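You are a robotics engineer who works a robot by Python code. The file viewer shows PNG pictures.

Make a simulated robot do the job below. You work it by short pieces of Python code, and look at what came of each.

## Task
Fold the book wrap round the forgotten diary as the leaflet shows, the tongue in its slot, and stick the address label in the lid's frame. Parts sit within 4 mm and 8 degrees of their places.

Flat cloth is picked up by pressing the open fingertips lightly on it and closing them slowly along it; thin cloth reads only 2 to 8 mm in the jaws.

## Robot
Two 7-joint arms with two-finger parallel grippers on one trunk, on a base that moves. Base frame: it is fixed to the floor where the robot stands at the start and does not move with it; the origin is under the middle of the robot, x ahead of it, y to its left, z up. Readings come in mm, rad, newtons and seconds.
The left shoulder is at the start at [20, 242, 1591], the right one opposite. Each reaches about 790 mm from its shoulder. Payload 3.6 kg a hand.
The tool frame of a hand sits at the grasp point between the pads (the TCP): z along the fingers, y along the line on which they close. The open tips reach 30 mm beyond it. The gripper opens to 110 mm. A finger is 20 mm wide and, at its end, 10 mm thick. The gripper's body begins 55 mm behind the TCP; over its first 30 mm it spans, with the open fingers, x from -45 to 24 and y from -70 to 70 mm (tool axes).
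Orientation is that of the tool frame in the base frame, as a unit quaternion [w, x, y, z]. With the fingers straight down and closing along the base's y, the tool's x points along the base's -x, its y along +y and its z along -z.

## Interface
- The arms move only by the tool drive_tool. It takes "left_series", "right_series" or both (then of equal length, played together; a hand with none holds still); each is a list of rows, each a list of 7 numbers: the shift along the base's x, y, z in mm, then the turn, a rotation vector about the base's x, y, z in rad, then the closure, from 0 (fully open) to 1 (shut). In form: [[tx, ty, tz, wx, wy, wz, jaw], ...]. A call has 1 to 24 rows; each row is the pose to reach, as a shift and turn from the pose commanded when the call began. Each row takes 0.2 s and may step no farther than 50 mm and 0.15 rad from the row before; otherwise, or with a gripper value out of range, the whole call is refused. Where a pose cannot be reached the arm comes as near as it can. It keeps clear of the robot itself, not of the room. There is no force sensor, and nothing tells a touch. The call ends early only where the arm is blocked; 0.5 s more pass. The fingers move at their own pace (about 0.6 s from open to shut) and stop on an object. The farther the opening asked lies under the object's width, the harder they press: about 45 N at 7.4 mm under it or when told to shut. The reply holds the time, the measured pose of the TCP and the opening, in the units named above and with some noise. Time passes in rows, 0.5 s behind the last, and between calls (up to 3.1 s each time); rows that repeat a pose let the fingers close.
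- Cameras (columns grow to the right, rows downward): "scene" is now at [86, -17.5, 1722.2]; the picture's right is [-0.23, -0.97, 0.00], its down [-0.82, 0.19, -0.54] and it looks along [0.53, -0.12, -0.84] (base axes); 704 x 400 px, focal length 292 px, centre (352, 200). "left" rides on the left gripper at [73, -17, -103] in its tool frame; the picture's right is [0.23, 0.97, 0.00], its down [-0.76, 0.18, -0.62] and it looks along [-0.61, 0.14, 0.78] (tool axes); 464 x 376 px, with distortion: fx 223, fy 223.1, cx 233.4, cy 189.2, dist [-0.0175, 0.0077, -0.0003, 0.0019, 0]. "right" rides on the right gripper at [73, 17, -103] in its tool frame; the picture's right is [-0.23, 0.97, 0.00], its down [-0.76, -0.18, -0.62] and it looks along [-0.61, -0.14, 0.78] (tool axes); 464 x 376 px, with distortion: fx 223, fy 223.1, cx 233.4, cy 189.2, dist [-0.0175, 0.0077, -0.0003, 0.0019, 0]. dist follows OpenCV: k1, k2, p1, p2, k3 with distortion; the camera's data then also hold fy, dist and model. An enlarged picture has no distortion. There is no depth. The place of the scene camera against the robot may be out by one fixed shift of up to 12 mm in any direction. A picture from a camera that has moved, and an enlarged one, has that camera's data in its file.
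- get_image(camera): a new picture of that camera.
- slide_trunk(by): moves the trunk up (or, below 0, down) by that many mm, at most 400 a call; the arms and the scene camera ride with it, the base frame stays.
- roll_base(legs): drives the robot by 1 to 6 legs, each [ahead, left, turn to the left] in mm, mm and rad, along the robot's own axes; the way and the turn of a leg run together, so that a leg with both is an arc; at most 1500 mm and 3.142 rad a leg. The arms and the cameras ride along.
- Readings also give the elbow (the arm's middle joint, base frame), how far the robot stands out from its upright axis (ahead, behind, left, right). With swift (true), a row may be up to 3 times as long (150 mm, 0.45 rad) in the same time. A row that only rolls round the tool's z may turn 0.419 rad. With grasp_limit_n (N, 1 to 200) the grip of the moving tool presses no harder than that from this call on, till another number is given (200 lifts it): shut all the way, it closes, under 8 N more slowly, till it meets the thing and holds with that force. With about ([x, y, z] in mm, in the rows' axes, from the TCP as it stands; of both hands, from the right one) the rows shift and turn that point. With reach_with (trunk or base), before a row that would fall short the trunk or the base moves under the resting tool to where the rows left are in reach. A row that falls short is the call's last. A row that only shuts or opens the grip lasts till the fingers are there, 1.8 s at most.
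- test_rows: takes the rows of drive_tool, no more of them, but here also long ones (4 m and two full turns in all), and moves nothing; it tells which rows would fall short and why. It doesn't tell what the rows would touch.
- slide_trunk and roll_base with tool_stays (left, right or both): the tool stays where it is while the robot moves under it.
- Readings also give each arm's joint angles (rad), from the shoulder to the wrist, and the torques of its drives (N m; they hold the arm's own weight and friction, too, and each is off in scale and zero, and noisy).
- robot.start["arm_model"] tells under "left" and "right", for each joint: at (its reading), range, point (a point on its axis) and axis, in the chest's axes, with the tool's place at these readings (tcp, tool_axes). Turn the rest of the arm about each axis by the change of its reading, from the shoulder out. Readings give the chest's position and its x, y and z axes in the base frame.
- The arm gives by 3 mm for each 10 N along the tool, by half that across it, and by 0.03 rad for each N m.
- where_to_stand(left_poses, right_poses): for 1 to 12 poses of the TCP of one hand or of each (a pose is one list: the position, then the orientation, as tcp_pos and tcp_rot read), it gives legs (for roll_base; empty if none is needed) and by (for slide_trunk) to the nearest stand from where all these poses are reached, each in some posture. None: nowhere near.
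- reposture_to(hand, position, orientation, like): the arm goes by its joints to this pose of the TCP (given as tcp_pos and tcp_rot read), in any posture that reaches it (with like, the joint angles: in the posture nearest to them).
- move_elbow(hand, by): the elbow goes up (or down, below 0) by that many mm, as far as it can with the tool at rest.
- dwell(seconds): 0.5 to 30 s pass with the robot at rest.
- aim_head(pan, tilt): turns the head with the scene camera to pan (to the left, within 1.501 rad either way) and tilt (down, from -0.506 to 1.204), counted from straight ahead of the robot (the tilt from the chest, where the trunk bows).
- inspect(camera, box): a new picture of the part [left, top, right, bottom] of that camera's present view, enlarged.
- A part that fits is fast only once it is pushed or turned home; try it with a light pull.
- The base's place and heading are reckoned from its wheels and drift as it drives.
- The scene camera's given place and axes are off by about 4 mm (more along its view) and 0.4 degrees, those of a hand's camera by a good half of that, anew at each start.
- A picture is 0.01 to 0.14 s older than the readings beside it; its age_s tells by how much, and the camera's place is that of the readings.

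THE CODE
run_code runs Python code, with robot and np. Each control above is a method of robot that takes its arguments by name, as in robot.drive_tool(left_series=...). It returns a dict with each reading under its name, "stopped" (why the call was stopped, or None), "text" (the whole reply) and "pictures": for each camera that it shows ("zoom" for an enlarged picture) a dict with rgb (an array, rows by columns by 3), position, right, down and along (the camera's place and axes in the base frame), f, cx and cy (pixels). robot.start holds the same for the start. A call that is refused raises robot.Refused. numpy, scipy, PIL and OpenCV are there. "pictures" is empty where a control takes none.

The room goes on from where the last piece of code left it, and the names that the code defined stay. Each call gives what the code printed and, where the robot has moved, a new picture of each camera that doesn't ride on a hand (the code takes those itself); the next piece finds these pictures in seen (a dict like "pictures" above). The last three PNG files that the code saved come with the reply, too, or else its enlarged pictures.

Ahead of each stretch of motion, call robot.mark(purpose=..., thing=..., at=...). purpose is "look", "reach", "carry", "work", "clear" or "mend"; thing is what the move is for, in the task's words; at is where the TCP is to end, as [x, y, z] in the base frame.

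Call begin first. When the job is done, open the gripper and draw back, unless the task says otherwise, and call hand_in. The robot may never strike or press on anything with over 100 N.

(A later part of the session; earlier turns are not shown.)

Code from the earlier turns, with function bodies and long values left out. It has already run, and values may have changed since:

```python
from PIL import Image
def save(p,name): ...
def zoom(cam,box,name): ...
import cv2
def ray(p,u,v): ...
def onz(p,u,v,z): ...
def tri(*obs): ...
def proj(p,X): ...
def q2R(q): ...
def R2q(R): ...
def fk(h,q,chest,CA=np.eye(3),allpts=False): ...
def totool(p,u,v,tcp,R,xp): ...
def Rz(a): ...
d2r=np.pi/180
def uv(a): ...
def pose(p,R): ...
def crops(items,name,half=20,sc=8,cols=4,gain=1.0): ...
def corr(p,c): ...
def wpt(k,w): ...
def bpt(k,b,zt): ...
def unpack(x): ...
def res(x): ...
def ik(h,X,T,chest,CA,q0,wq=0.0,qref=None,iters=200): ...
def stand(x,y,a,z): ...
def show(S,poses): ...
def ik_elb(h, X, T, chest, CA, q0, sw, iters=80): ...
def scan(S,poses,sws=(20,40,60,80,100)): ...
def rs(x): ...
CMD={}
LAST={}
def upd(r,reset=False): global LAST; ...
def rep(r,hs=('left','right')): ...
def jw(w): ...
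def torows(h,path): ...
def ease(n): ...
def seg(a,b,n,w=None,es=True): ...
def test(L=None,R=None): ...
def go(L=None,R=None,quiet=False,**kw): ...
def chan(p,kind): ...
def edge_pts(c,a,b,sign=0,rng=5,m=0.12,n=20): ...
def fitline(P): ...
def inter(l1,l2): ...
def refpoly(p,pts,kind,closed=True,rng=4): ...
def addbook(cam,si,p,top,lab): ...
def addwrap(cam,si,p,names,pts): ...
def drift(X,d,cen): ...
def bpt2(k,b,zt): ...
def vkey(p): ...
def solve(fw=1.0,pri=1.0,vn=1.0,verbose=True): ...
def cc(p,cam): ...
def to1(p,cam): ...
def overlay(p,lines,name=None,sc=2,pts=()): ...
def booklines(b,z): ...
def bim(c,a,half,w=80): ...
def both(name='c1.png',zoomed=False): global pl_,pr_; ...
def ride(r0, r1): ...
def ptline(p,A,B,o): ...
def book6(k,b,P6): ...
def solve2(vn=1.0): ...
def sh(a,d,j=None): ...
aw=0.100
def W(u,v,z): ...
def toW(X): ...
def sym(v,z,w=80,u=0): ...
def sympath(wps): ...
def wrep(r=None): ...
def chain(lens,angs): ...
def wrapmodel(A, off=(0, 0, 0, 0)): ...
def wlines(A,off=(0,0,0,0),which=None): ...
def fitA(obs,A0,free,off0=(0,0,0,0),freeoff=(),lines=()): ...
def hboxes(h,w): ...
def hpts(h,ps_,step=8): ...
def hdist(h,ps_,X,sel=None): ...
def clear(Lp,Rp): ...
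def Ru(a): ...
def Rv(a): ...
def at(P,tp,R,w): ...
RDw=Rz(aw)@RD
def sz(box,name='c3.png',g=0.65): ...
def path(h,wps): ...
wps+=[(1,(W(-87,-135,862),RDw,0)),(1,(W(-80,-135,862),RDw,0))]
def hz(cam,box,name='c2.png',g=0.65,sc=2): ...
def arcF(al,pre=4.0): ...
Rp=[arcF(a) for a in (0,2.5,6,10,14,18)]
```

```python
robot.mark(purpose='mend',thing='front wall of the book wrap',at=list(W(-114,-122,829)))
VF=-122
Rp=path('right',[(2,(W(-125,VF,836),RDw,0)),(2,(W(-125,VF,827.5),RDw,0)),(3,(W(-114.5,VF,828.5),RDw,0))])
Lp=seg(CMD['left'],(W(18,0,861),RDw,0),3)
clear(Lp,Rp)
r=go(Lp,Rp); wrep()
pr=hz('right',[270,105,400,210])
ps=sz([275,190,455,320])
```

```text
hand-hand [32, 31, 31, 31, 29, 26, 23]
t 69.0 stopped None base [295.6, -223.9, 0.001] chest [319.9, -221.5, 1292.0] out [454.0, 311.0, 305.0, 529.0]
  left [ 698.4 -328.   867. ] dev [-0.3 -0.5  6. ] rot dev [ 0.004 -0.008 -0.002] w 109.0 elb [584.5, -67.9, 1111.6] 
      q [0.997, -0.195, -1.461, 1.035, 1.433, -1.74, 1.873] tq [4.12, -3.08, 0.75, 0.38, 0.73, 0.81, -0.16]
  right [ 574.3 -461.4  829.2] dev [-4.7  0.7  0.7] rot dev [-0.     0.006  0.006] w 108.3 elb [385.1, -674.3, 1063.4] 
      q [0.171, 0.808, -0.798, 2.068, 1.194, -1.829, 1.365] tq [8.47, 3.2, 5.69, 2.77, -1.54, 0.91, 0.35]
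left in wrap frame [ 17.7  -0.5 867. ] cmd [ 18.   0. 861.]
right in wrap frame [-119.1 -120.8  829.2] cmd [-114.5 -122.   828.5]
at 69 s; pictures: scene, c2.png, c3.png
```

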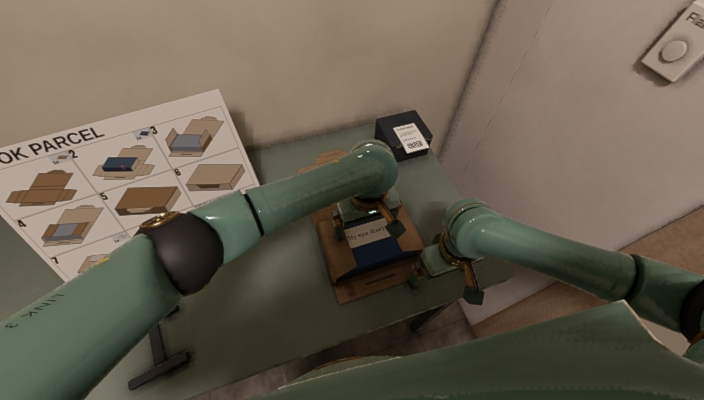

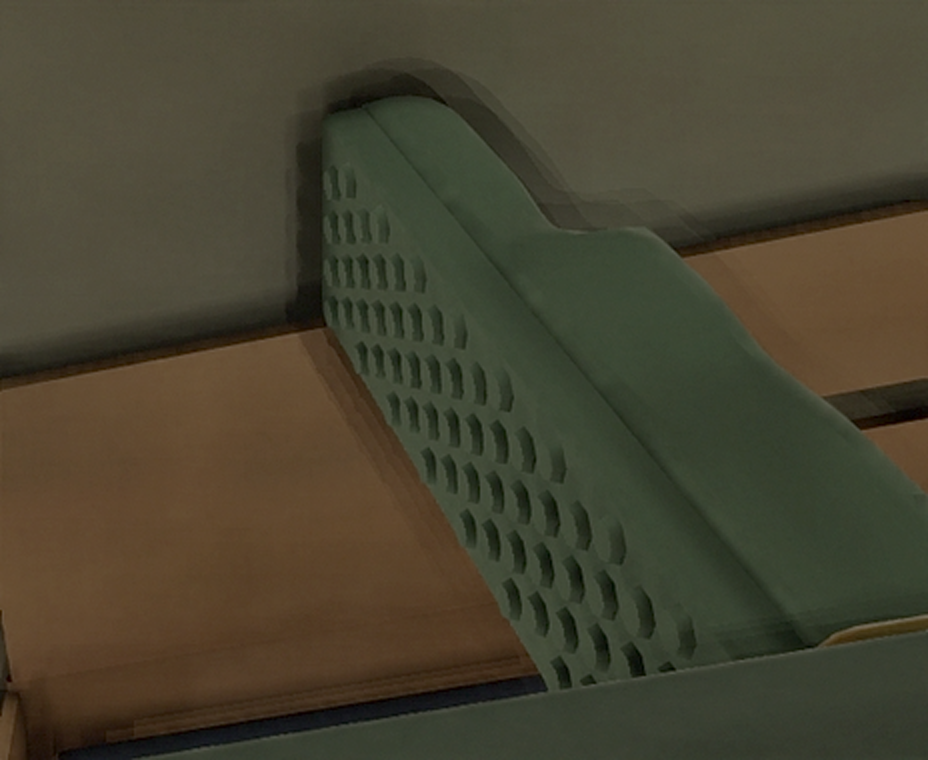

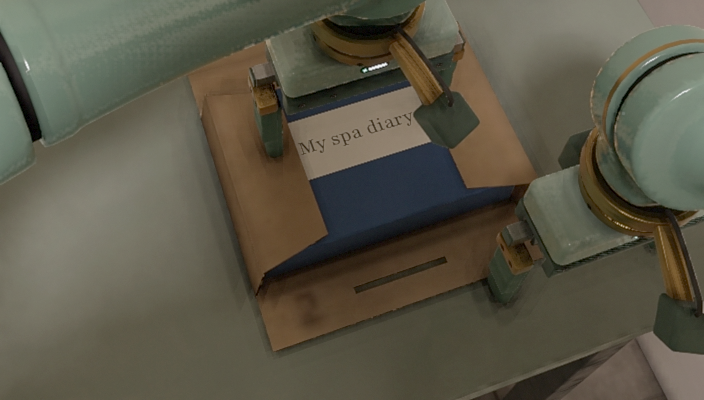

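```python
robot.mark(purpose='work',thing='front wall of the book wrap',at=list(W(-80,VF,862)))
def arcF(al,pre=7.5): return (W(-82.2-39.2*np.cos(al*d2r)+pre-0.75*np.sin(al*d2r),VF,829.6+39.2*np.sin(al*d2r)*(1-0.1*al/68)),RDw,0)
Rp=[arcF(a) for a in (2,7,13,20)]
r=go(None,Rp); wrep()
pr=hz('right',[270,105,400,210])
ps=sz([275,190,455,320])
```

```text
t 70.3 stopped None base [295.8, -223.8, 0.001] chest [320.2, -221.7, 1290.9] out [454.0, 311.0, 305.0, 529.0]
  right [ 581.2 -461.5  839.9] dev [-0.5  0.3 -2.7] rot dev [-0.004 -0.     0.002] w 108.3 elb [387.5, -673.2, 1064.4] 
      q [0.192, 0.813, -0.794, 2.089, 1.227, -1.868, 1.398] tq [5.41, 5.95, 4.71, 4.86, -0.12, 0.09, 0.08]
left in wrap frame [ 17.9  -0.5 867. ] cmd [ 18.   0. 861.]
right in wrap frame [-112.3 -121.6  839.9] cmd [-111.8 -122.   842.6]
at 70 s; pictures: scene, c2.png, c3.png
```

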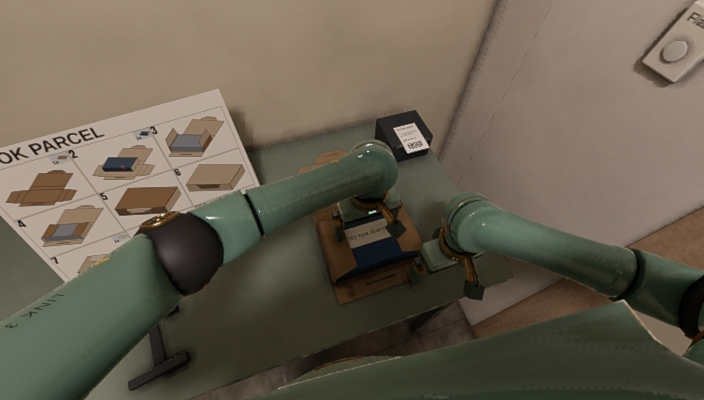

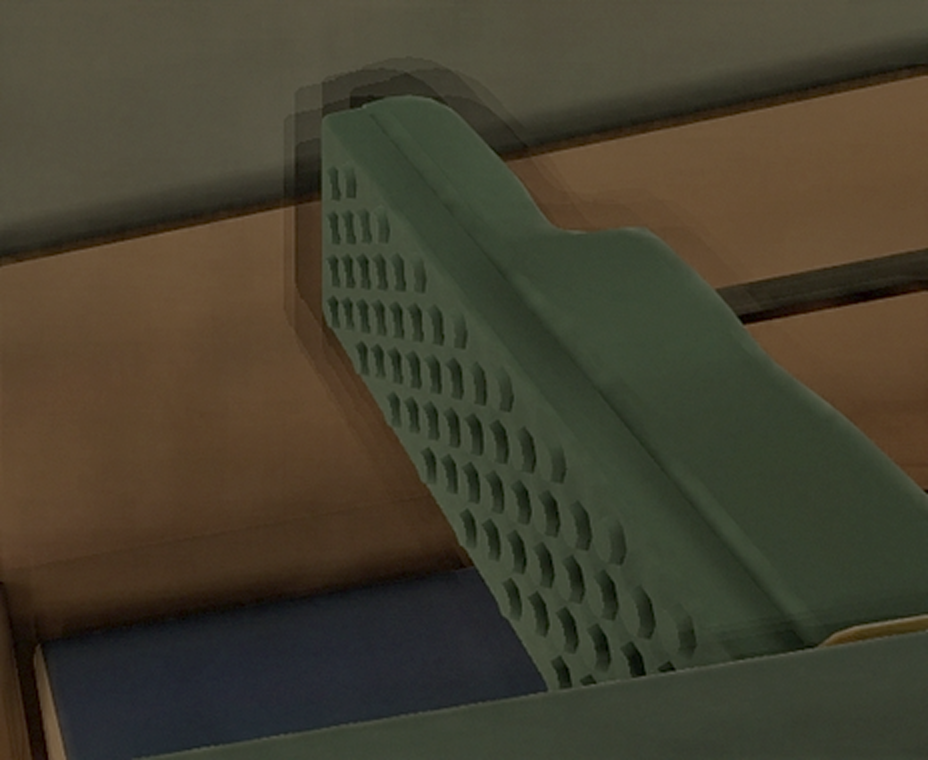

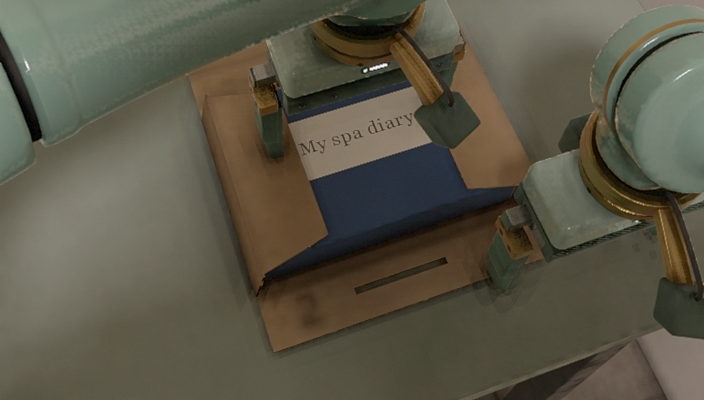

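```python
def wrench(h,q,tq,tq0,chest,CA,P=None):
    x,t,pts,axs=fk(h,q,np.array(chest),CA,True); P=x+30*t[:,2] if P is None else P
    J=np.vstack([np.cross(axs,P-pts).T/1000,axs.T]); d=np.array(tq)-np.array(tq0); w=np.array([1/.8,1/.8,1/.5,1/.5,1/.12,1/.12,1/.1])
    A_=np.vstack([(J.T*w[:,None]),np.hstack([np.zeros((3,3)),np.eye(3)/0.3])]); F=np.linalg.lstsq(A_,np.concatenate([-d*w,np.zeros(3)]),rcond=None)[0]
    return np.concatenate([Rz(-aw)@F[:3],Rz(-aw)@F[3:]]).round(2)
ch=LAST['chest position'];CA=LAST['chest axes']
t0=[4.9,6.2,4.2,4.3,0,0.05,0.03]
print('a1 touch',wrench('right',[0.134,0.859,-0.782,2.091,1.175,-1.775,1.344],[4.0,6.11,3.71,4.07,0.02,0.23,-0.01],t0,ch,CA))
print('a2 touch',wrench('right',[0.129,0.86,-0.773,2.091,1.176,-1.773,1.337],[4.77,5.73,3.2,2.06,-0.62,-0.09,0.12],t0,ch,CA))
print('a2 push',wrench('right',[0.15,0.845,-0.777,2.072,1.194,-1.791,1.335],[6.76,5.87,4.84,1.65,-1.4,0.15,-0.24],t0,ch,CA))
print('a3 push',wrench('right',[0.171,0.808,-0.798,2.068,1.194,-1.829,1.365],[8.47,3.2,5.69,2.77,-1.54,0.91,0.35],t0,ch,CA))
print('flap push',wrench('right',[0.466,0.764,-0.785,1.642,1.347,-1.737,-0.539],[7.94,2.32,3.37,4.3,0.99,0.83,0.08],[9.08,7.05,5.48,4.0,0,0,0],ch,CA))
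print('flap lift',wrench('right',[0.492,0.785,-0.791,1.703,1.396,-1.806,-0.473],[9.43,0.53,4.57,6.37,1.7,1.98,0.1],[9.08,7.05,5.48,4.0,0,0,0],ch,CA))
print('wall 96',wrench('right',[0.55,0.642,-0.887,1.778,1.403,-1.958,-0.213],[9.6,1.45,4.7,5.1,0.5,0.58,0.05],[9.6,4.5,5.1,4.2,0,0,0],ch,CA))
pr=hz('right',[250,115,330,180],'c2.png',sc=2)
pr2=hz('right',[370,95,450,160],'c1.png',sc=2)
```

```text
a1 touch [-0.14 -0.7   2.81 -0.02  0.08 -0.03]
a2 touch [-2.64  0.3   9.35  0.21  0.01  0.05]
a2 push [-8.58  0.67 12.03  0.01 -0.07 -0.25]
a3 push [-11.73  -3.22  10.79   0.28  -0.01   0.25]
flap push [-0.98 -6.    5.64  0.19 -0.17  0.05]
flap lift [ -2.9  -10.2    2.11  -0.01  -0.11   0.09]
wall 96 [-0.39 -4.12  0.03  0.19 -0.03  0.03]
at 70 s; pictures: c2.png, c1.png
```

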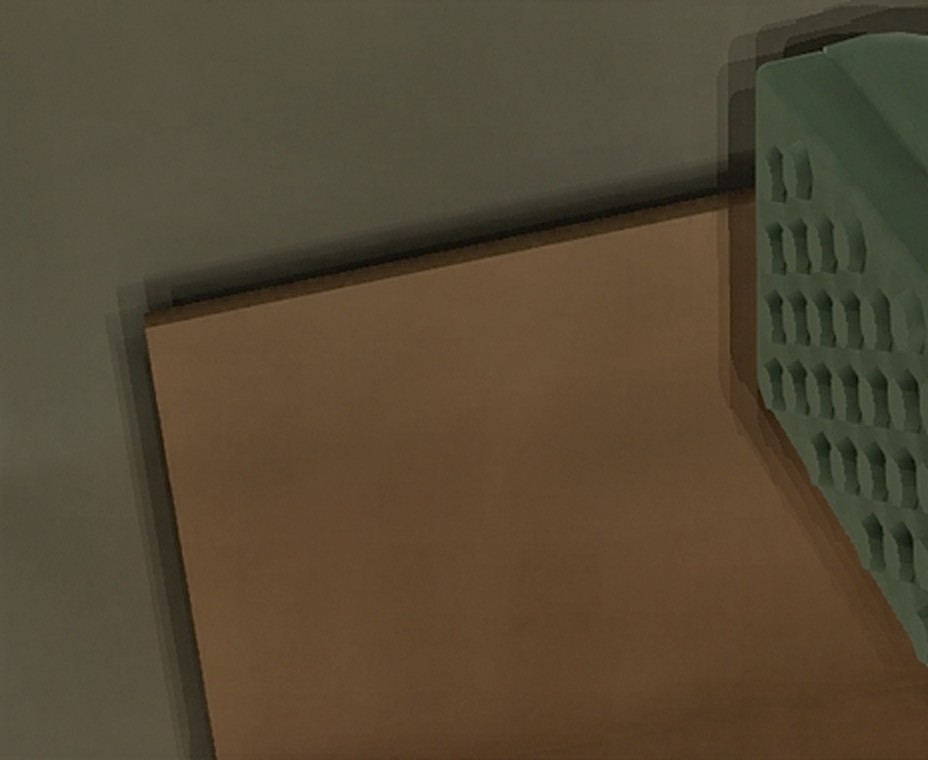

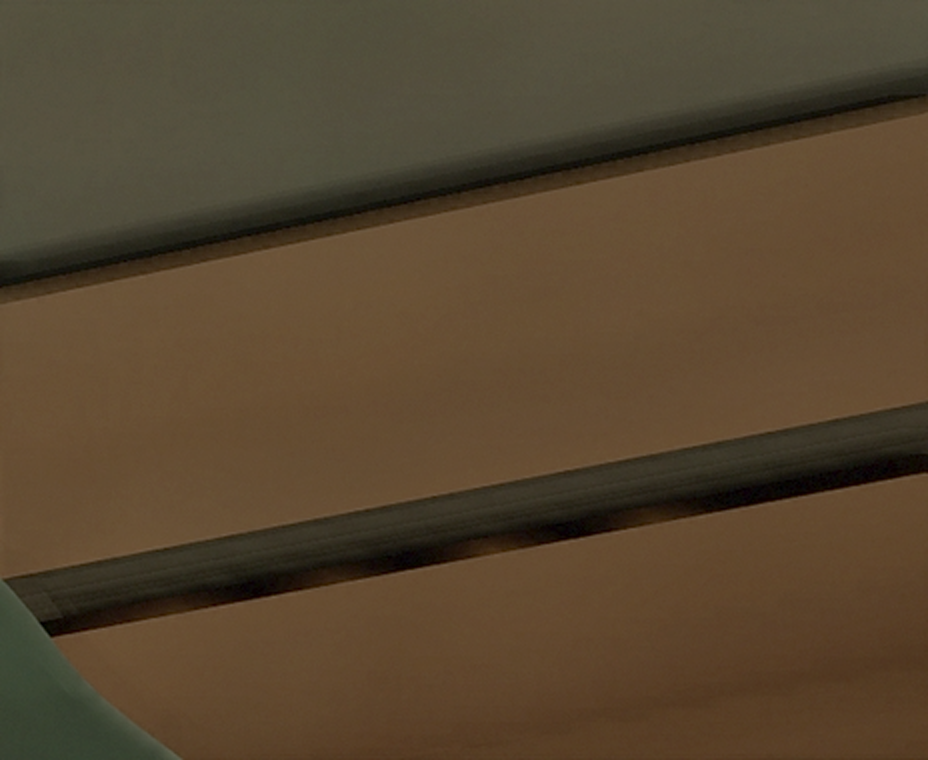

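```python
robot.mark(purpose='mend',thing='front wall of the book wrap',at=list(W(-117,-78,830)))
VF=-78; JF=jw(10)
Rp=path('right',[(3,(W(-125,VF,837),RDw,JF)),(2,(W(-124,VF,829.7),RDw,JF)),(3,(W(-116.4,VF,829.7),RDw,JF))])
clear(None,Rp)
r=go(None,Rp); wrep()
def wr(h,t0,r=None):
    r=r or LAST; return wrench(h,r[h+'_joint angles'],r[h+'_joint torques'],t0,r['chest position'],r['chest axes'])
print(wr('right',[5.3,5.0,4.4,4.4,0,0.05,0.03]))
pr=hz('right',[180,115,290,205],'c2.png',sc=2)
```

```text
hand-hand [18, 15, 9, 8, 8, 5, 3, 0]
t 72.0 stopped None base [295.7, -223.9, 0.001] chest [320.2, -221.4, 1289.7] out [454.0, 311.0, 305.0, 500.0]
  right [ 569.  -418.8  829.1] dev [-3.7 -0.3 -0.6] rot dev [0.002 0.002 0.   ] w 10.3 elb [393.1, -644.7, 1042.1] 
      q [0.202, 0.698, -0.867, 2.073, 1.166, -1.932, 1.489] tq [7.52, 3.01, 4.51, 3.95, -0.62, 0.23, -0.01]
left in wrap frame [ 17.8  -0.5 867. ] cmd [ 18.   0. 861.]
right in wrap frame [-120.1  -77.9  829.1] cmd [-116.4  -78.   829.7]
[-4.84 -2.39  3.82  0.28 -0.03 -0.07]
at 72 s; pictures: scene, c2.png
```

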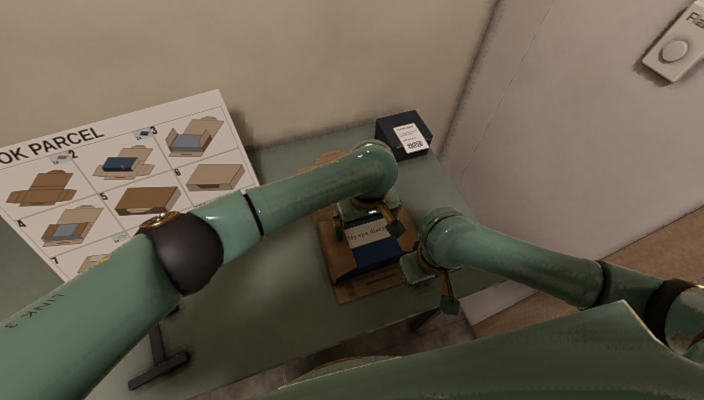

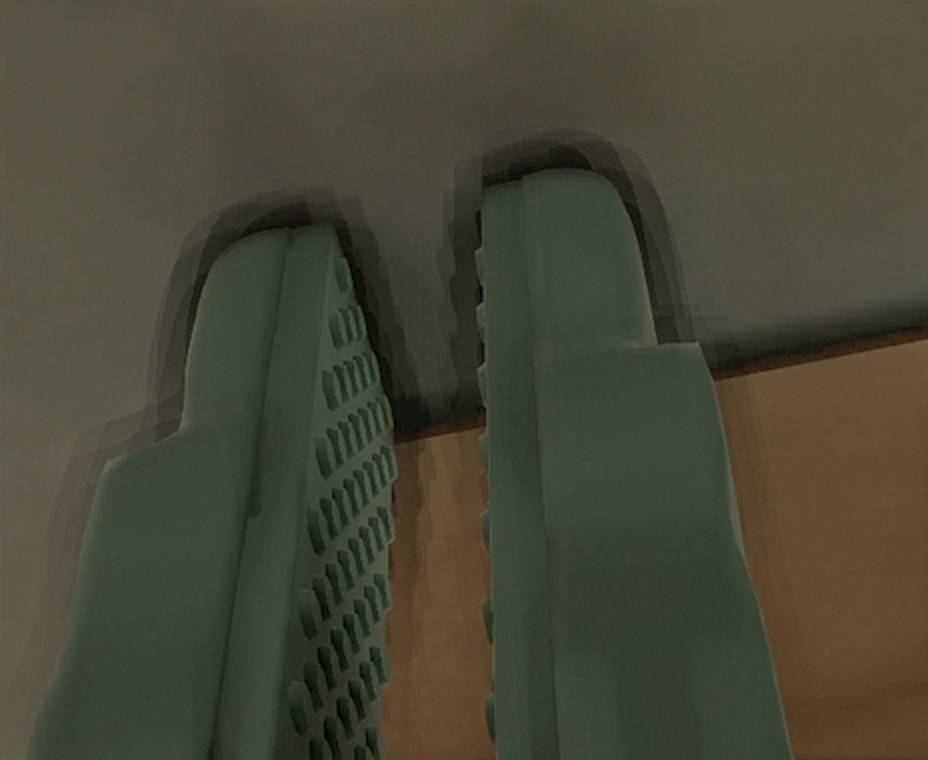

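```python
def hpts(h,ps_,step=8):
    out=[]
    for i,(lo,hi) in enumerate(hboxes(h,110*(1-ps_[2]))):
        if i==2:
            a=np.linspace(0,2*np.pi,32); out.append(np.array([[42*np.cos(t),42*np.sin(t),z] for t in a for z in np.arange(-235,-114,10)])); continue
        g=[np.linspace(lo[k],hi[k],max(2,int((hi[k]-lo[k])/step)+1)) for k in range(3)]
        X=np.stack(np.meshgrid(*g,indexing='ij'),-1).reshape(-1,3); X=X[((X==lo)|(X==hi)).any(1)]; out.append(X)
    return np.vstack(out)@ps_[1].T+ps_[0]
def hdist(h,ps_,X):
    Y=(X-ps_[0])@ps_[1]; B=hboxes(h,110*(1-ps_[2])); o=[]
    for i,(lo,hi) in enumerate(B):
        if i==2: o.append(np.hypot(np.maximum(np.hypot(Y[:,0],Y[:,1])-42,0),np.maximum(np.maximum(lo[2]-Y[:,2],Y[:,2]-hi[2]),0)).min())
        else: o.append(np.linalg.norm(np.maximum(np.maximum(lo-Y,Y-hi),0),axis=1).min())
    return np.array(o)
def meas(h,r=None):
    r=r or LAST; return (np.array(r[h+'_tcp_pos']),q2R(r[h+'_tcp_rot']),jw(r[h+'_grip_width']))
print(hdist('left',meas('left'),hpts('right',meas('right'))).round(), hdist('right',meas('right'),hpts('left',meas('left'))).round())
ps=sz([345,185,485,305])
```

```text
[ 67. 120.  72.  19.  50. 123. 120. 118.  84.  80.  78.] [ 22.  29.  19. 100.  70. 119.  92.  76. 120. 101.  87.]
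at 72 s; pictures: c3.png
```

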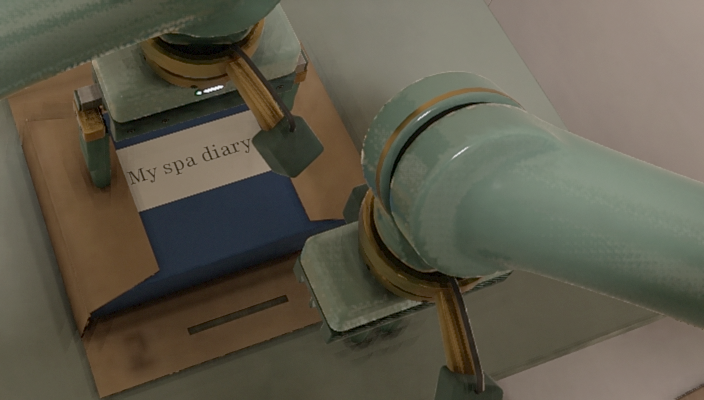

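```python
r=go(None,path('right',[(2,(W(-113.4,VF,830),RDw,JF))])); wrep()
print(wr('right',[5.3,5.0,4.4,4.4,0,0.05,0.03]))
pr=hz('right',[180,115,290,205],'c2.png',sc=2)
```

```text
t 72.5 stopped None base [295.6, -223.9, 0.001] chest [319.1, -221.2, 1291.6] out [454.0, 311.0, 305.0, 497.0]
  right [ 569.3 -418.8  829.2] dev [-6.4 -0.6 -0.8] rot dev [-0.002  0.006  0.002] w 10.3 elb [393.9, -641.2, 1039.4] 
      q [0.192, 0.686, -0.848, 2.065, 1.169, -1.944, 1.478] tq [10.41, 2.86, 6.62, 4.02, -1.85, 0.3, 0.06]
left in wrap frame [ 17.8  -0.5 867. ] cmd [ 18.   0. 861.]
right in wrap frame [-119.8  -77.9  829.2] cmd [-113.4  -78.   830. ]
[-11.48  -2.16   4.65   0.33   0.04  -0.01]
at 73 s; pictures: scene, c2.png
```

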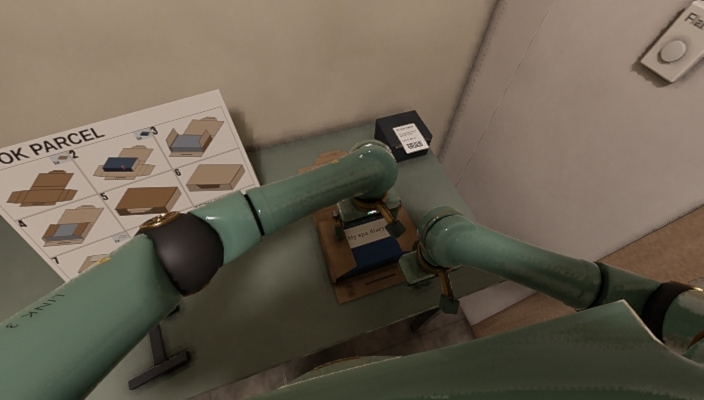

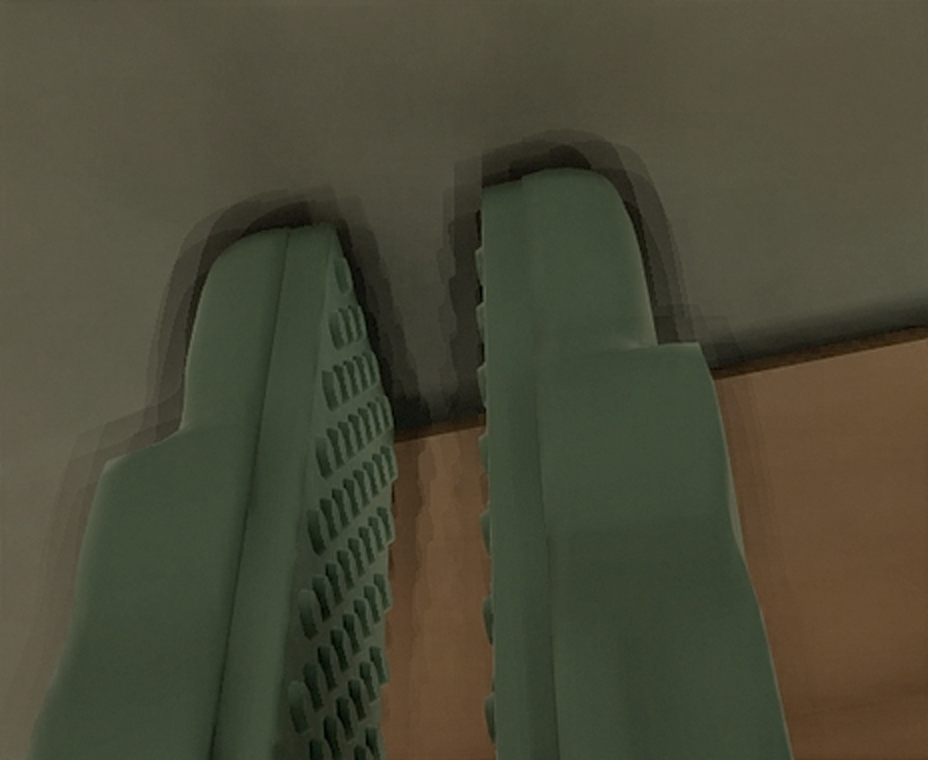

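```python
robot.mark(purpose='work',thing='front wall of the book wrap',at=list(W(-90,VF,858)))
def arcF(al,pre=6.0,slip=0.0):
    lam=min(28,max(0,0.55*(al-6)))*d2r
    return at(W(-71.9-38*np.cos(al*d2r)+pre*np.cos(al*d2r),VF,801+38*np.sin(al*d2r)-slip),(-10,0,30),Rv(-lam)@RDw,10)
Rp=[arcF(a) for a in (3,9,16,23)]
print([toW(x[0]).round(1) for x in Rp], (Rp[-1][1][:,2]).round(2))
clear([meas('left')],Rp)
r=go(None,Rp); wrep()
print(wr('right',[5.3,5.0,4.4,4.4,0,0.05,0.03]))
pr=hz('right',[180,115,290,205],'c2.png',sc=2)
ps=sz([275,190,455,320])
```

```text
[array([-113.9,  -78. ,  833. ]), array([-114.4,  -78. ,  836.6]), array([-115.5,  -78. ,  840.4]), array([-116.1,  -78. ,  843.8])] [ 0.16  0.02 -0.99]
hand-hand [15, 18, 21, 23]
t 73.8 stopped None base [295.8, -223.9, 0.001] chest [320.9, -221.1, 1291.8] out [454.0, 311.0, 305.0, 509.0]
  right [ 572.6 -418.3  842.4] dev [-0.4  0.2 -1.4] rot dev [-0.002  0.001  0.   ] w 10.3 elb [375.3, -653.7, 1046.0] 
      q [0.122, 0.731, -0.848, 2.173, 0.946, -1.824, 1.47] tq [4.43, 4.65, 3.59, 5.22, -0.17, 0.05, -0.01]
left in wrap frame [ 18.   -0.5 867. ] cmd [ 18.   0. 861.]
right in wrap frame [-116.5  -77.8  842.4] cmd [-116.1  -78.   843.8]
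[ 1.22 -1.05 -0.58  0.22  0.34 -0.02]
at 74 s; pictures: scene, c2.png, c3.png
```

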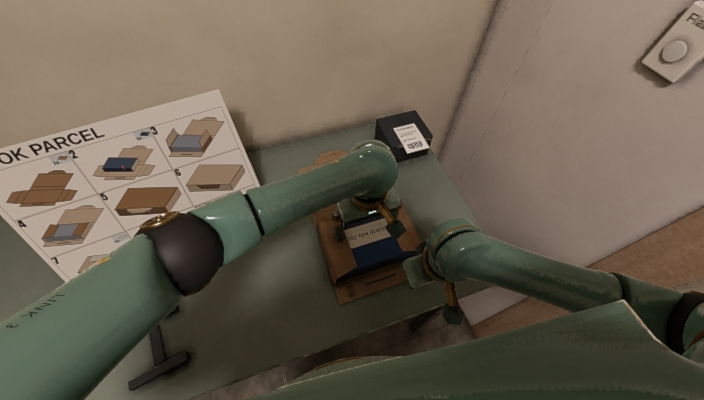

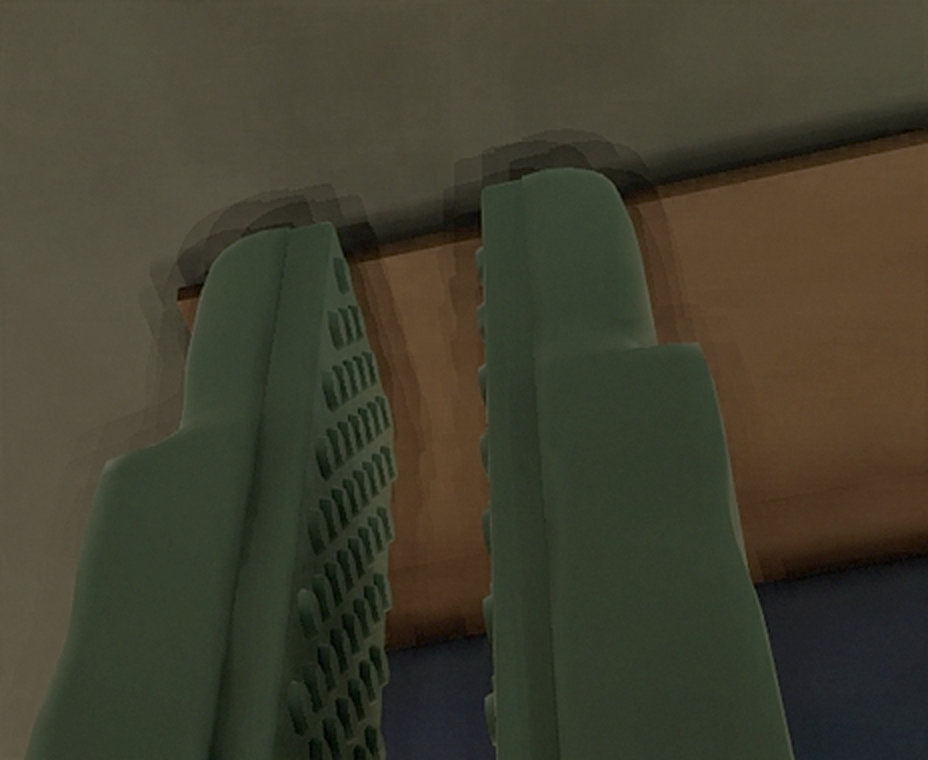

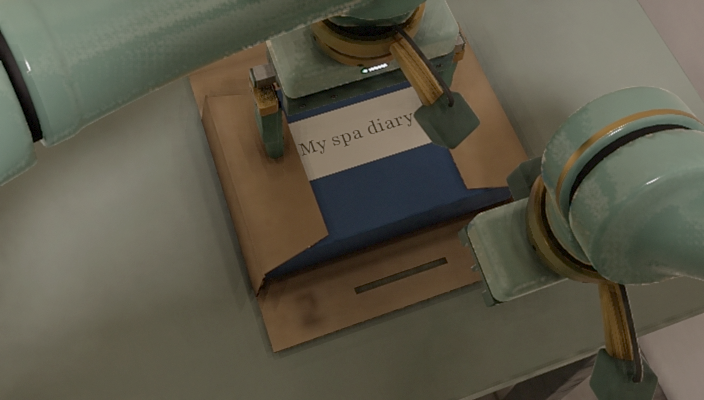

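```python
robot.mark(purpose='mend',thing='front wall of the book wrap',at=list(W(-119,-80,830)))
VF=-80
Rp=path('right',[(2,(W(-125,VF,836),RDw,JF)),(1,(W(-123,VF,829.5),RDw,JF)),(1,(W(-119,VF,829.3),RDw,JF)),(3,(W(-109,VF,829.8),RDw,JF))])
r=go(None,Rp); wrep(); T0=[5.3,4.5,4.4,4.4,0,0.05,0.03]
print(wr('right',T0))
ims=[robot.inspect(camera='right',box=[195,135,265,192])['pictures']['zoom']['rgb']]
for z_ in (832,833.5,835):
    r=go(None,[(W(-109,VF,z_),RDw,JF)],quiet=True); print(z_,toW(r['right_tcp_pos']).round(1),wr('right',T0))
    ims.append(robot.inspect(camera='right',box=[195,135,265,192])['pictures']['zoom']['rgb'])
    if toW(r['right_tcp_pos'])[0]>-116: break
Image.fromarray((255*(np.hstack(ims)/255.)**0.6).astype(np.uint8)).save('c1.png')
```

```text
t 75.6 stopped None base [295.5, -224.0, -0.001] chest [319.9, -220.8, 1292.4] out [453.0, 311.0, 305.0, 498.0]
  right [ 571.8 -419.6  829.7] dev [-8.5  0.2 -0.1] rot dev [-0.003  0.016  0.006] w 10.3 elb [396.1, -644.0, 1042.5] 
      q [0.201, 0.686, -0.845, 2.053, 1.194, -1.957, 1.47] tq [13.37, 0.97, 8.11, 2.54, -3.29, 1.18, 0.06]
left in wrap frame [ 18.1  -0.3 867.1] cmd [ 18.   0. 861.]
right in wrap frame [-117.4  -79.   829.7] cmd [-109.   -80.   829.8]
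[-23.07  -5.32  16.02   0.29   0.06  -0.01]
832 [-116.9  -81.3  830.4] [-15.78  -4.02  -0.98   0.24   0.09   0.  ]
833.5 [-116.6  -81.5  830.6] [-14.86  -3.68  -2.93   0.2    0.14   0.02]
835 [-117.   -79.7  832.6] [-13.57  -4.48  -1.89   0.25   0.19  -0.02]
at 77 s; pictures: scene, c1.png
```

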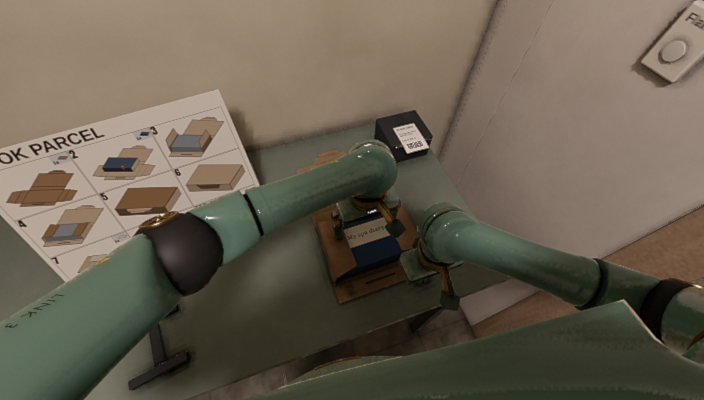

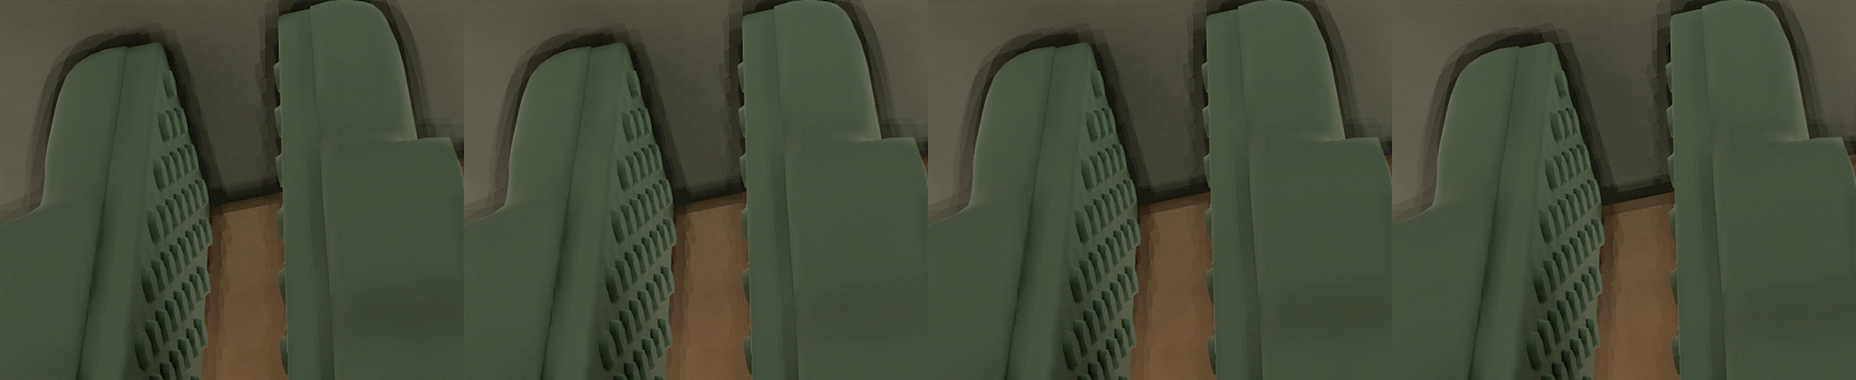

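```python
robot.mark(purpose='work',thing='front wall of the book wrap',at=list(W(-90,VF,858)))
def arcF(al,pre=8.0,slip=0.0,lam=0):
    return at(W(-69.0-38*np.cos(al*d2r)+pre*np.cos(al*d2r),VF,801.5+38*np.sin(al*d2r)+pre*-np.sin(al*d2r)*0.0-slip),(-10,0,30),Rv(-lam*d2r)@RDw,10)
Rp=[(W(-109+38*(1-np.sqrt(1-((z_-832)/38)**2)),VF,z_),RDw,JF) for z_ in (836.5,838,839.5,841,843)]
r=go(None,Rp,quiet=True); print(toW(r['right_tcp_pos']).round(1),wr('right',T0))
pr=hz('right',[180,115,290,205],'c2.png',sc=2)
ps=sz([275,190,455,320])
```

```text
[-109.   -79.4  843.1] [-0.02 -1.19 -1.07  0.21  0.18 -0.05]
at 79 s; pictures: scene, c2.png, c3.png
```

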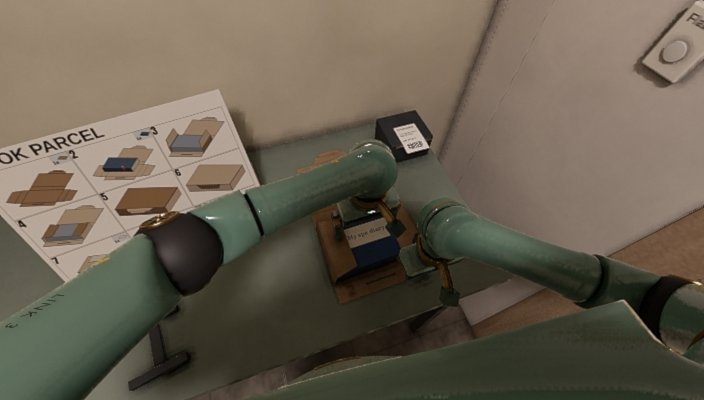

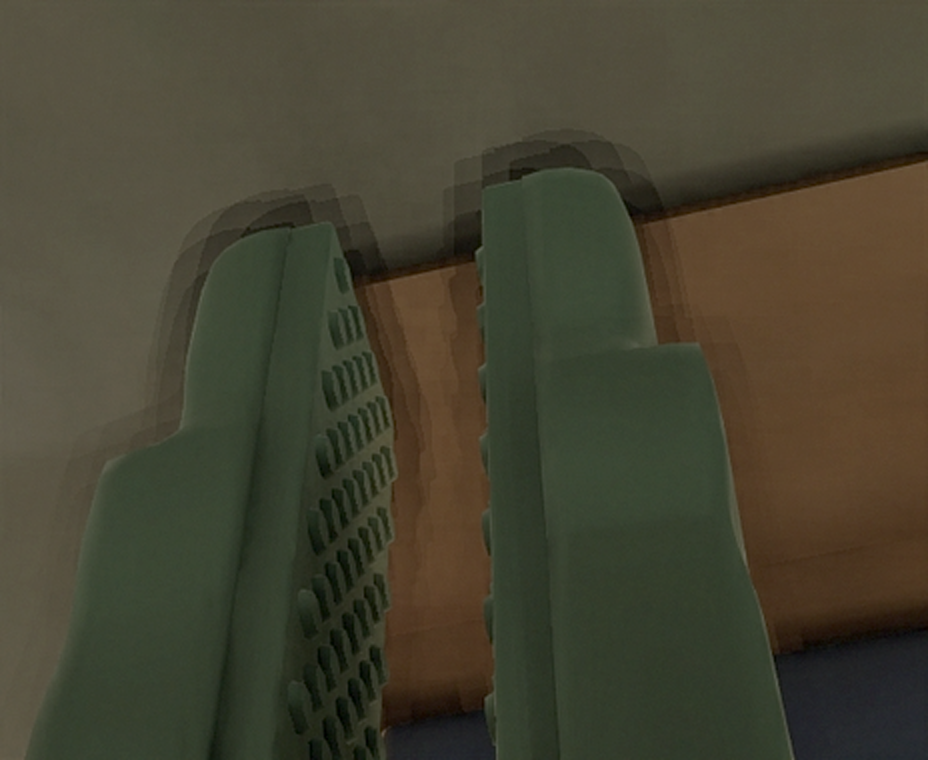

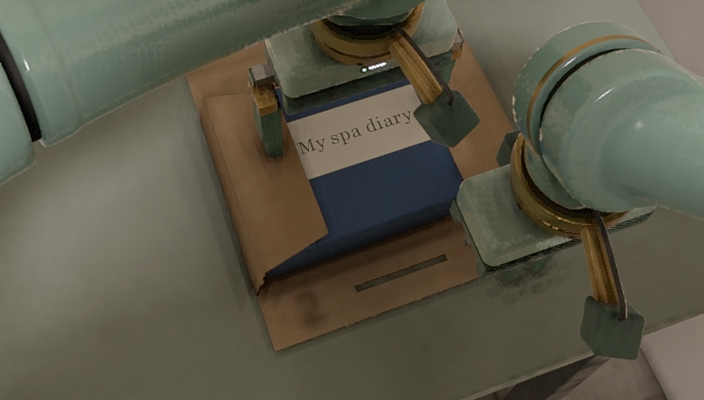

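```python
both()
q1=hz('right',[130,60,464,260],'c2.png',sc=2)
ps=sz([305,215,435,315])
```

```text
at 79 s; pictures: c1.png, c2.png, c3.png
```

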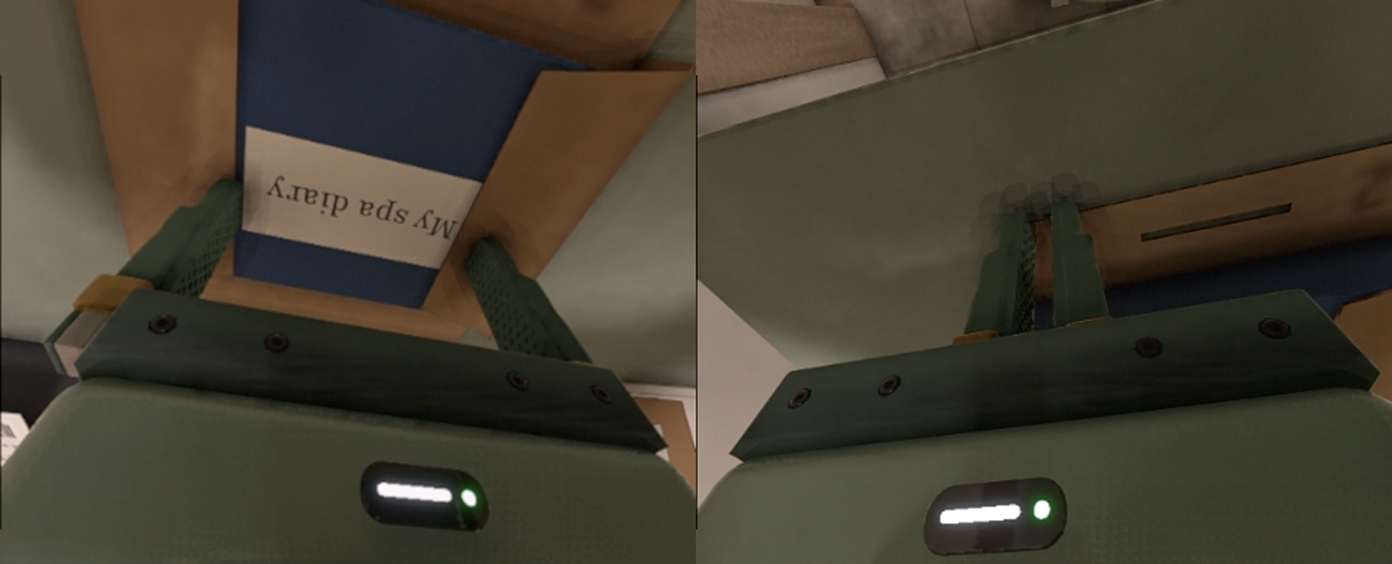

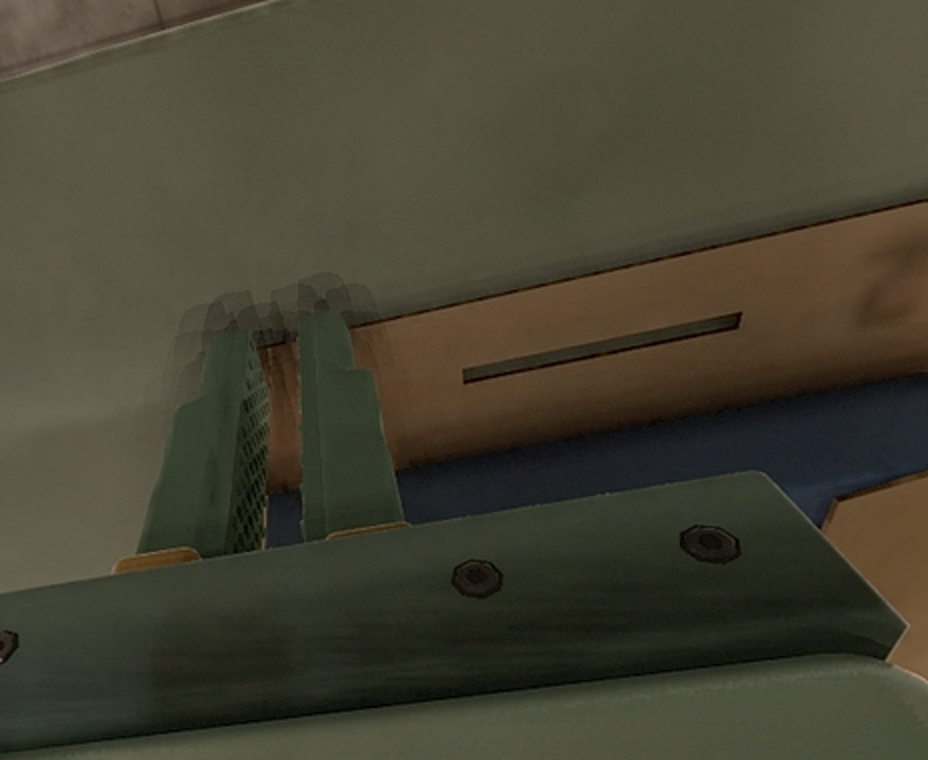

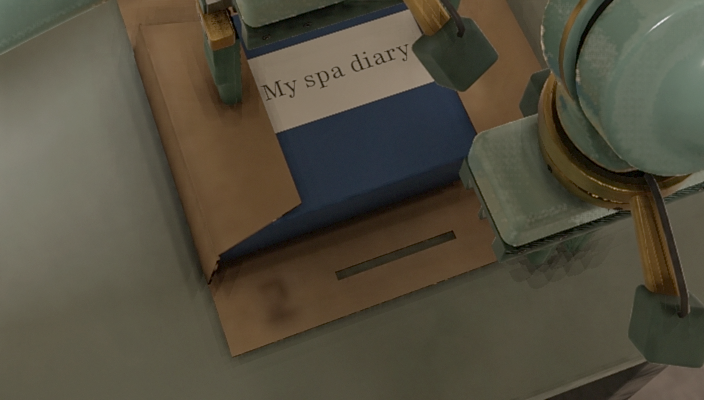

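```python
rep(LAST)
ZM=800.6
h2=lambda u,v:((u+0.5)/2-0.5,(v+0.5)/2-0.5)
obsS=[(ps,'frontL',(231,356)),(ps,'slot0L',(335,271)),(ps,'slot1L',(338,280)),(ps,'slot0R',(453,231)),(ps,'slot1R',(457,238)),(ps,'flapLN',(301,203))]
obsR=[(q1,'slot1R',h2(463,369)),(q1,'slot0R',h2(464,385)),(q1,'slot1L',h2(742,312)),(q1,'slot0L',h2(739,329))]
lnR=[(q1,('frontL','frontR'),h2(352,329)),(q1,('frontL','frontR'),h2(926,202))]
A,off=fitA(obsS+obsR,[99,82,84,95,0,0,0,0,0],[],freeoff=(0,1,2),lines=lnR)
A,off=fitA(obsS+obsR,[99,82,84,95,0,0,0,0,0],[0,4],freeoff=(0,1,2),lines=lnR)
for x in ((5,82),(160,30)): print(toW(onz(q1,*h2(*x),800)).round(1))
```

```text
t 78.8 stopped None base [295.9, -223.8, 0.001] chest [322.2, -220.2, 1291.4] out [455.0, 311.0, 305.0, 498.0]
  left [ 700.1 -328.7  868.3] dev [ 1.4 -1.2  7.3] rot dev [ 0.004 -0.01   0.012] w 109.0 elb [585.2, -66.5, 1112.8] 
      q [0.995, -0.195, -1.461, 1.033, 1.429, -1.737, 1.881] tq [3.05, -3.91, 0.16, 1.63, 1.53, 0.89, -0.3]
  right [ 580.2 -419.2  843.1] dev [-1.7  0.4  0.1] rot dev [-0.002 -0.002  0.   ] w 10.3 elb [398.9, -641.1, 1042.7] 
      q [0.22, 0.688, -0.838, 2.08, 1.215, -1.99, 1.503] tq [5.84, 3.97, 3.93, 5.24, -0.15, 0.07, 0.0]
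A [99. 82. 84. 95.  0.  0.  0.  0.  0.] off [ 2.395 -0.328  0.005  0.   ] res [-0.   0.9 -0.8  1.1 -1.  -0.4 -1.6  0.5 -2.5  0.7 -3.1  1.8 -1.1  0.4 -1.1 -1.  -3.1  1.6 -3.4  0.5  1.8  0. ]
A [100.5  82.   84.   95.    4.2   0.    0.    0.    0. ] off [ 1.755 -0.395  0.005  0.   ] res [ 0.2  0.5 -0.3  1.5 -0.5 -0.2 -0.8  0.9 -1.6  0.8 -1.   3.3 -0.6  0.9 -0.8 -0.8 -1.3  1.8 -2.   0.5  0.2 -1.9]
[-176.5 -120.5  800. ]
[-177.6  -87.   800. ]
at 79 s; pictures: none, as the robot has not moved
```

```python
robot.mark(purpose='mend',thing='front wall of the book wrap',at=list(W(-117,-72,830)))
VF=-74
Rp=path('right',[(2,(W(-123,VF,836),RDw,JF)),(1,(W(-121,VF,829.5),RDw,JF)),(1,(W(-117,VF,829.5),RDw,JF)),(1,(W(-112,VF,830.3),RDw,JF)),(1,(W(-107,VF,831.5),RDw,JF))])
Lp=seg(CMD['left'],(W(18,0,858),RDw,0),3)
clear([meas('left')],[(x[0]-uv(aw)*8*(i>2),x[1],x[2]) for i,x in enumerate(Rp)])
r=go(Lp,Rp,quiet=True); T0=[5.6,4.2,4.1,4.9,-0.1,0.05,0.0]
def snap(): return robot.inspect(camera='right',box=[195,135,265,192])['pictures']['zoom']['rgb']
ims=[snap()]; m=toW(r['right_tcp_pos']); F=wr('right',T0); print(m.round(1),F)
robot.mark(purpose='work',thing='front wall of the book wrap',at=list(W(-90,VF,858)))
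uc=-107; 
for z_ in (835,838.5,842):
    h0=max(m[2]-829.3,0); h1=z_-832
    uc+= np.clip((20+F[0])/2.2,-1,3)+39*(np.sqrt(1-(h0/39)**2)-np.sqrt(1-(h1/39)**2))
    r=go(None,seg(CMD['right'],(W(uc,VF,z_),RDw,JF),2),quiet=True); m=toW(r['right_tcp_pos']); F=wr('right',T0); print(round(uc,1),z_,m.round(1),F)
    ims.append(snap())
    if F[0]>-5: break
Image.fromarray((255*(np.hstack(ims)/255.)**0.6).astype(np.uint8)).save('c1.png')
ps=sz([305,215,435,315])
```

```text
hand-hand [15, 19, 18, 21, 17, 12]
[-116.2  -73.8  830.2] [-20.83  -3.83   5.8    0.19  -0.03   0.05]
-107.3 835 [-115.8  -73.5  830.8] [-16.69  -4.04  -1.42   0.18   0.05   0.05]
-105.3 838.5 [-113.8  -72.3  835.9] [-19.59  -4.27  -0.94   0.22  -0.04   0.03]
-104.3 842 [-105.5  -74.3  839.4] [ 0.09 -0.03 -1.34  0.   -0.09  0.02]
at 83 s; pictures: scene, c1.png, c3.png
```

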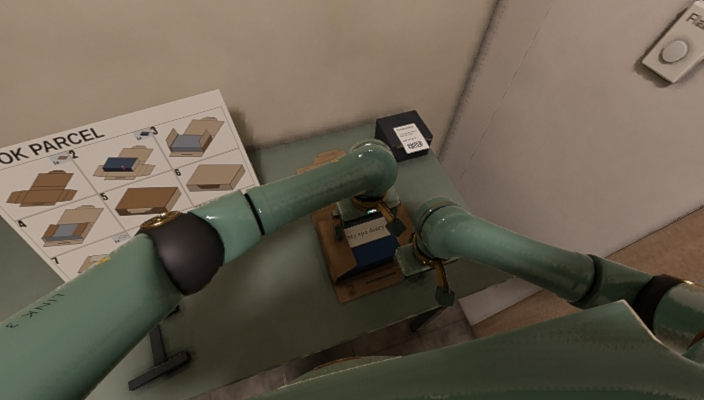

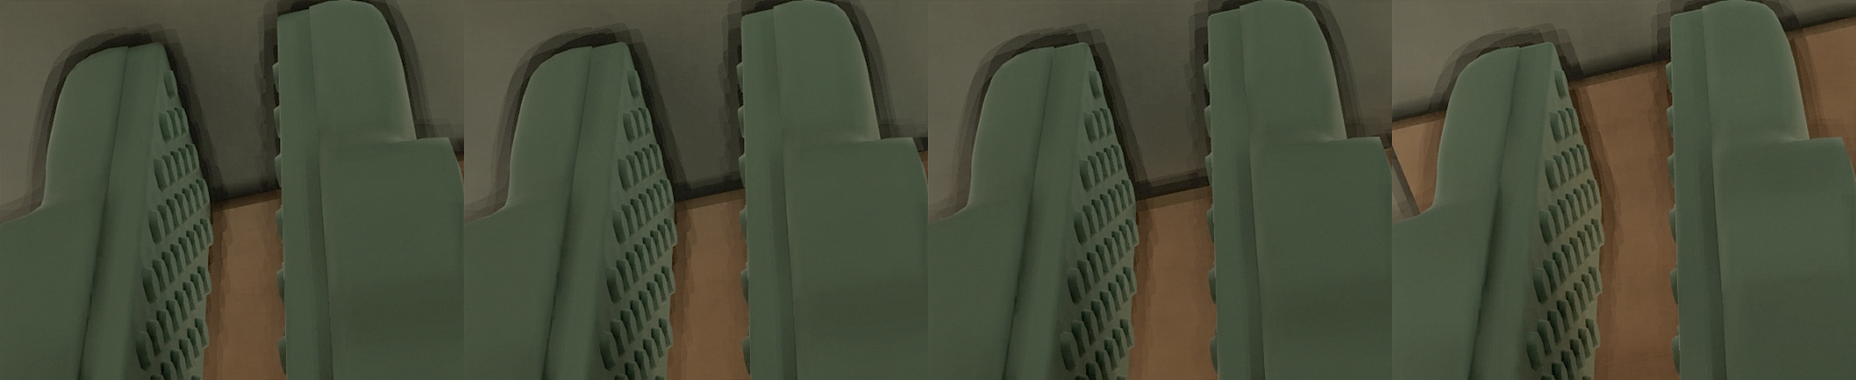

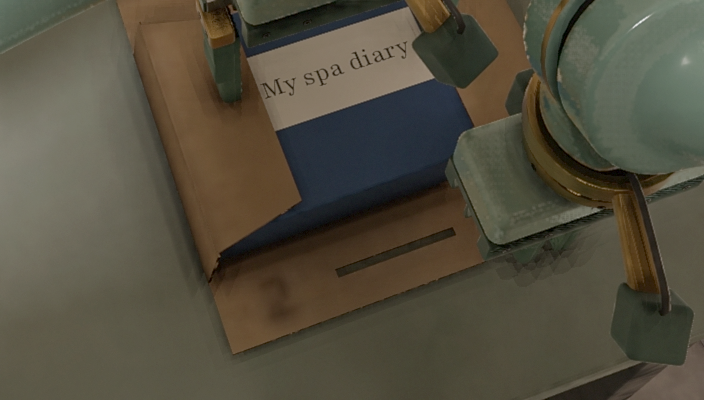

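```python
robot.mark(purpose='work',thing='book wrap',at=list(W(-65,0,867)))
pl_a=robot.get_image(camera='left')['pictures']['left']
Lp=path('left',[(1,(W(17,0,862),RDw,0)),(4,(W(-12,0,862),RDw,0))])
Rp=path('right',[(5,(W(-150,VF-4,845),Rv(-10*d2r)@RDw,JF))])
clear(Lp,Rp)
r=go(Lp,Rp); wrep()
ps=sz([305,215,455,335])
both()
```

```text
hand-hand [13, 18, 20, 24, 26]
t 85.2 stopped None base [295.7, -223.9, 0.001] chest [322.6, -221.6, 1291.4] out [427.0, 311.0, 303.0, 522.0]
  left [ 673.1 -330.2  867.8] dev [4.3 0.3 5.8] rot dev [ 0.003 -0.014  0.002] w 109.0 elb [578.7, -59.9, 1105.8] 
      q [0.967, -0.164, -1.491, 1.162, 1.424, -1.782, 1.99] tq [2.84, -4.1, 0.23, 1.54, 2.18, 0.76, -0.01]
  right [ 537.  -420.6  843.1] dev [-2.3  1.3 -1.9] rot dev [0.003 0.002 0.001] w 10.4 elb [349.0, -670.4, 1055.2] 
      q [0.03, 0.789, -0.873, 2.262, 0.855, -1.785, 1.513] tq [3.05, 4.7, 3.03, 5.52, -0.26, 0.04, 0.05]
left in wrap frame [ -7.7  -0.1 867.8] cmd [-12.   0. 862.]
right in wrap frame [-152.2  -76.5  843.1] cmd [-150.  -78.  845.]
at 85 s; pictures: scene, c3.png, c1.png
```

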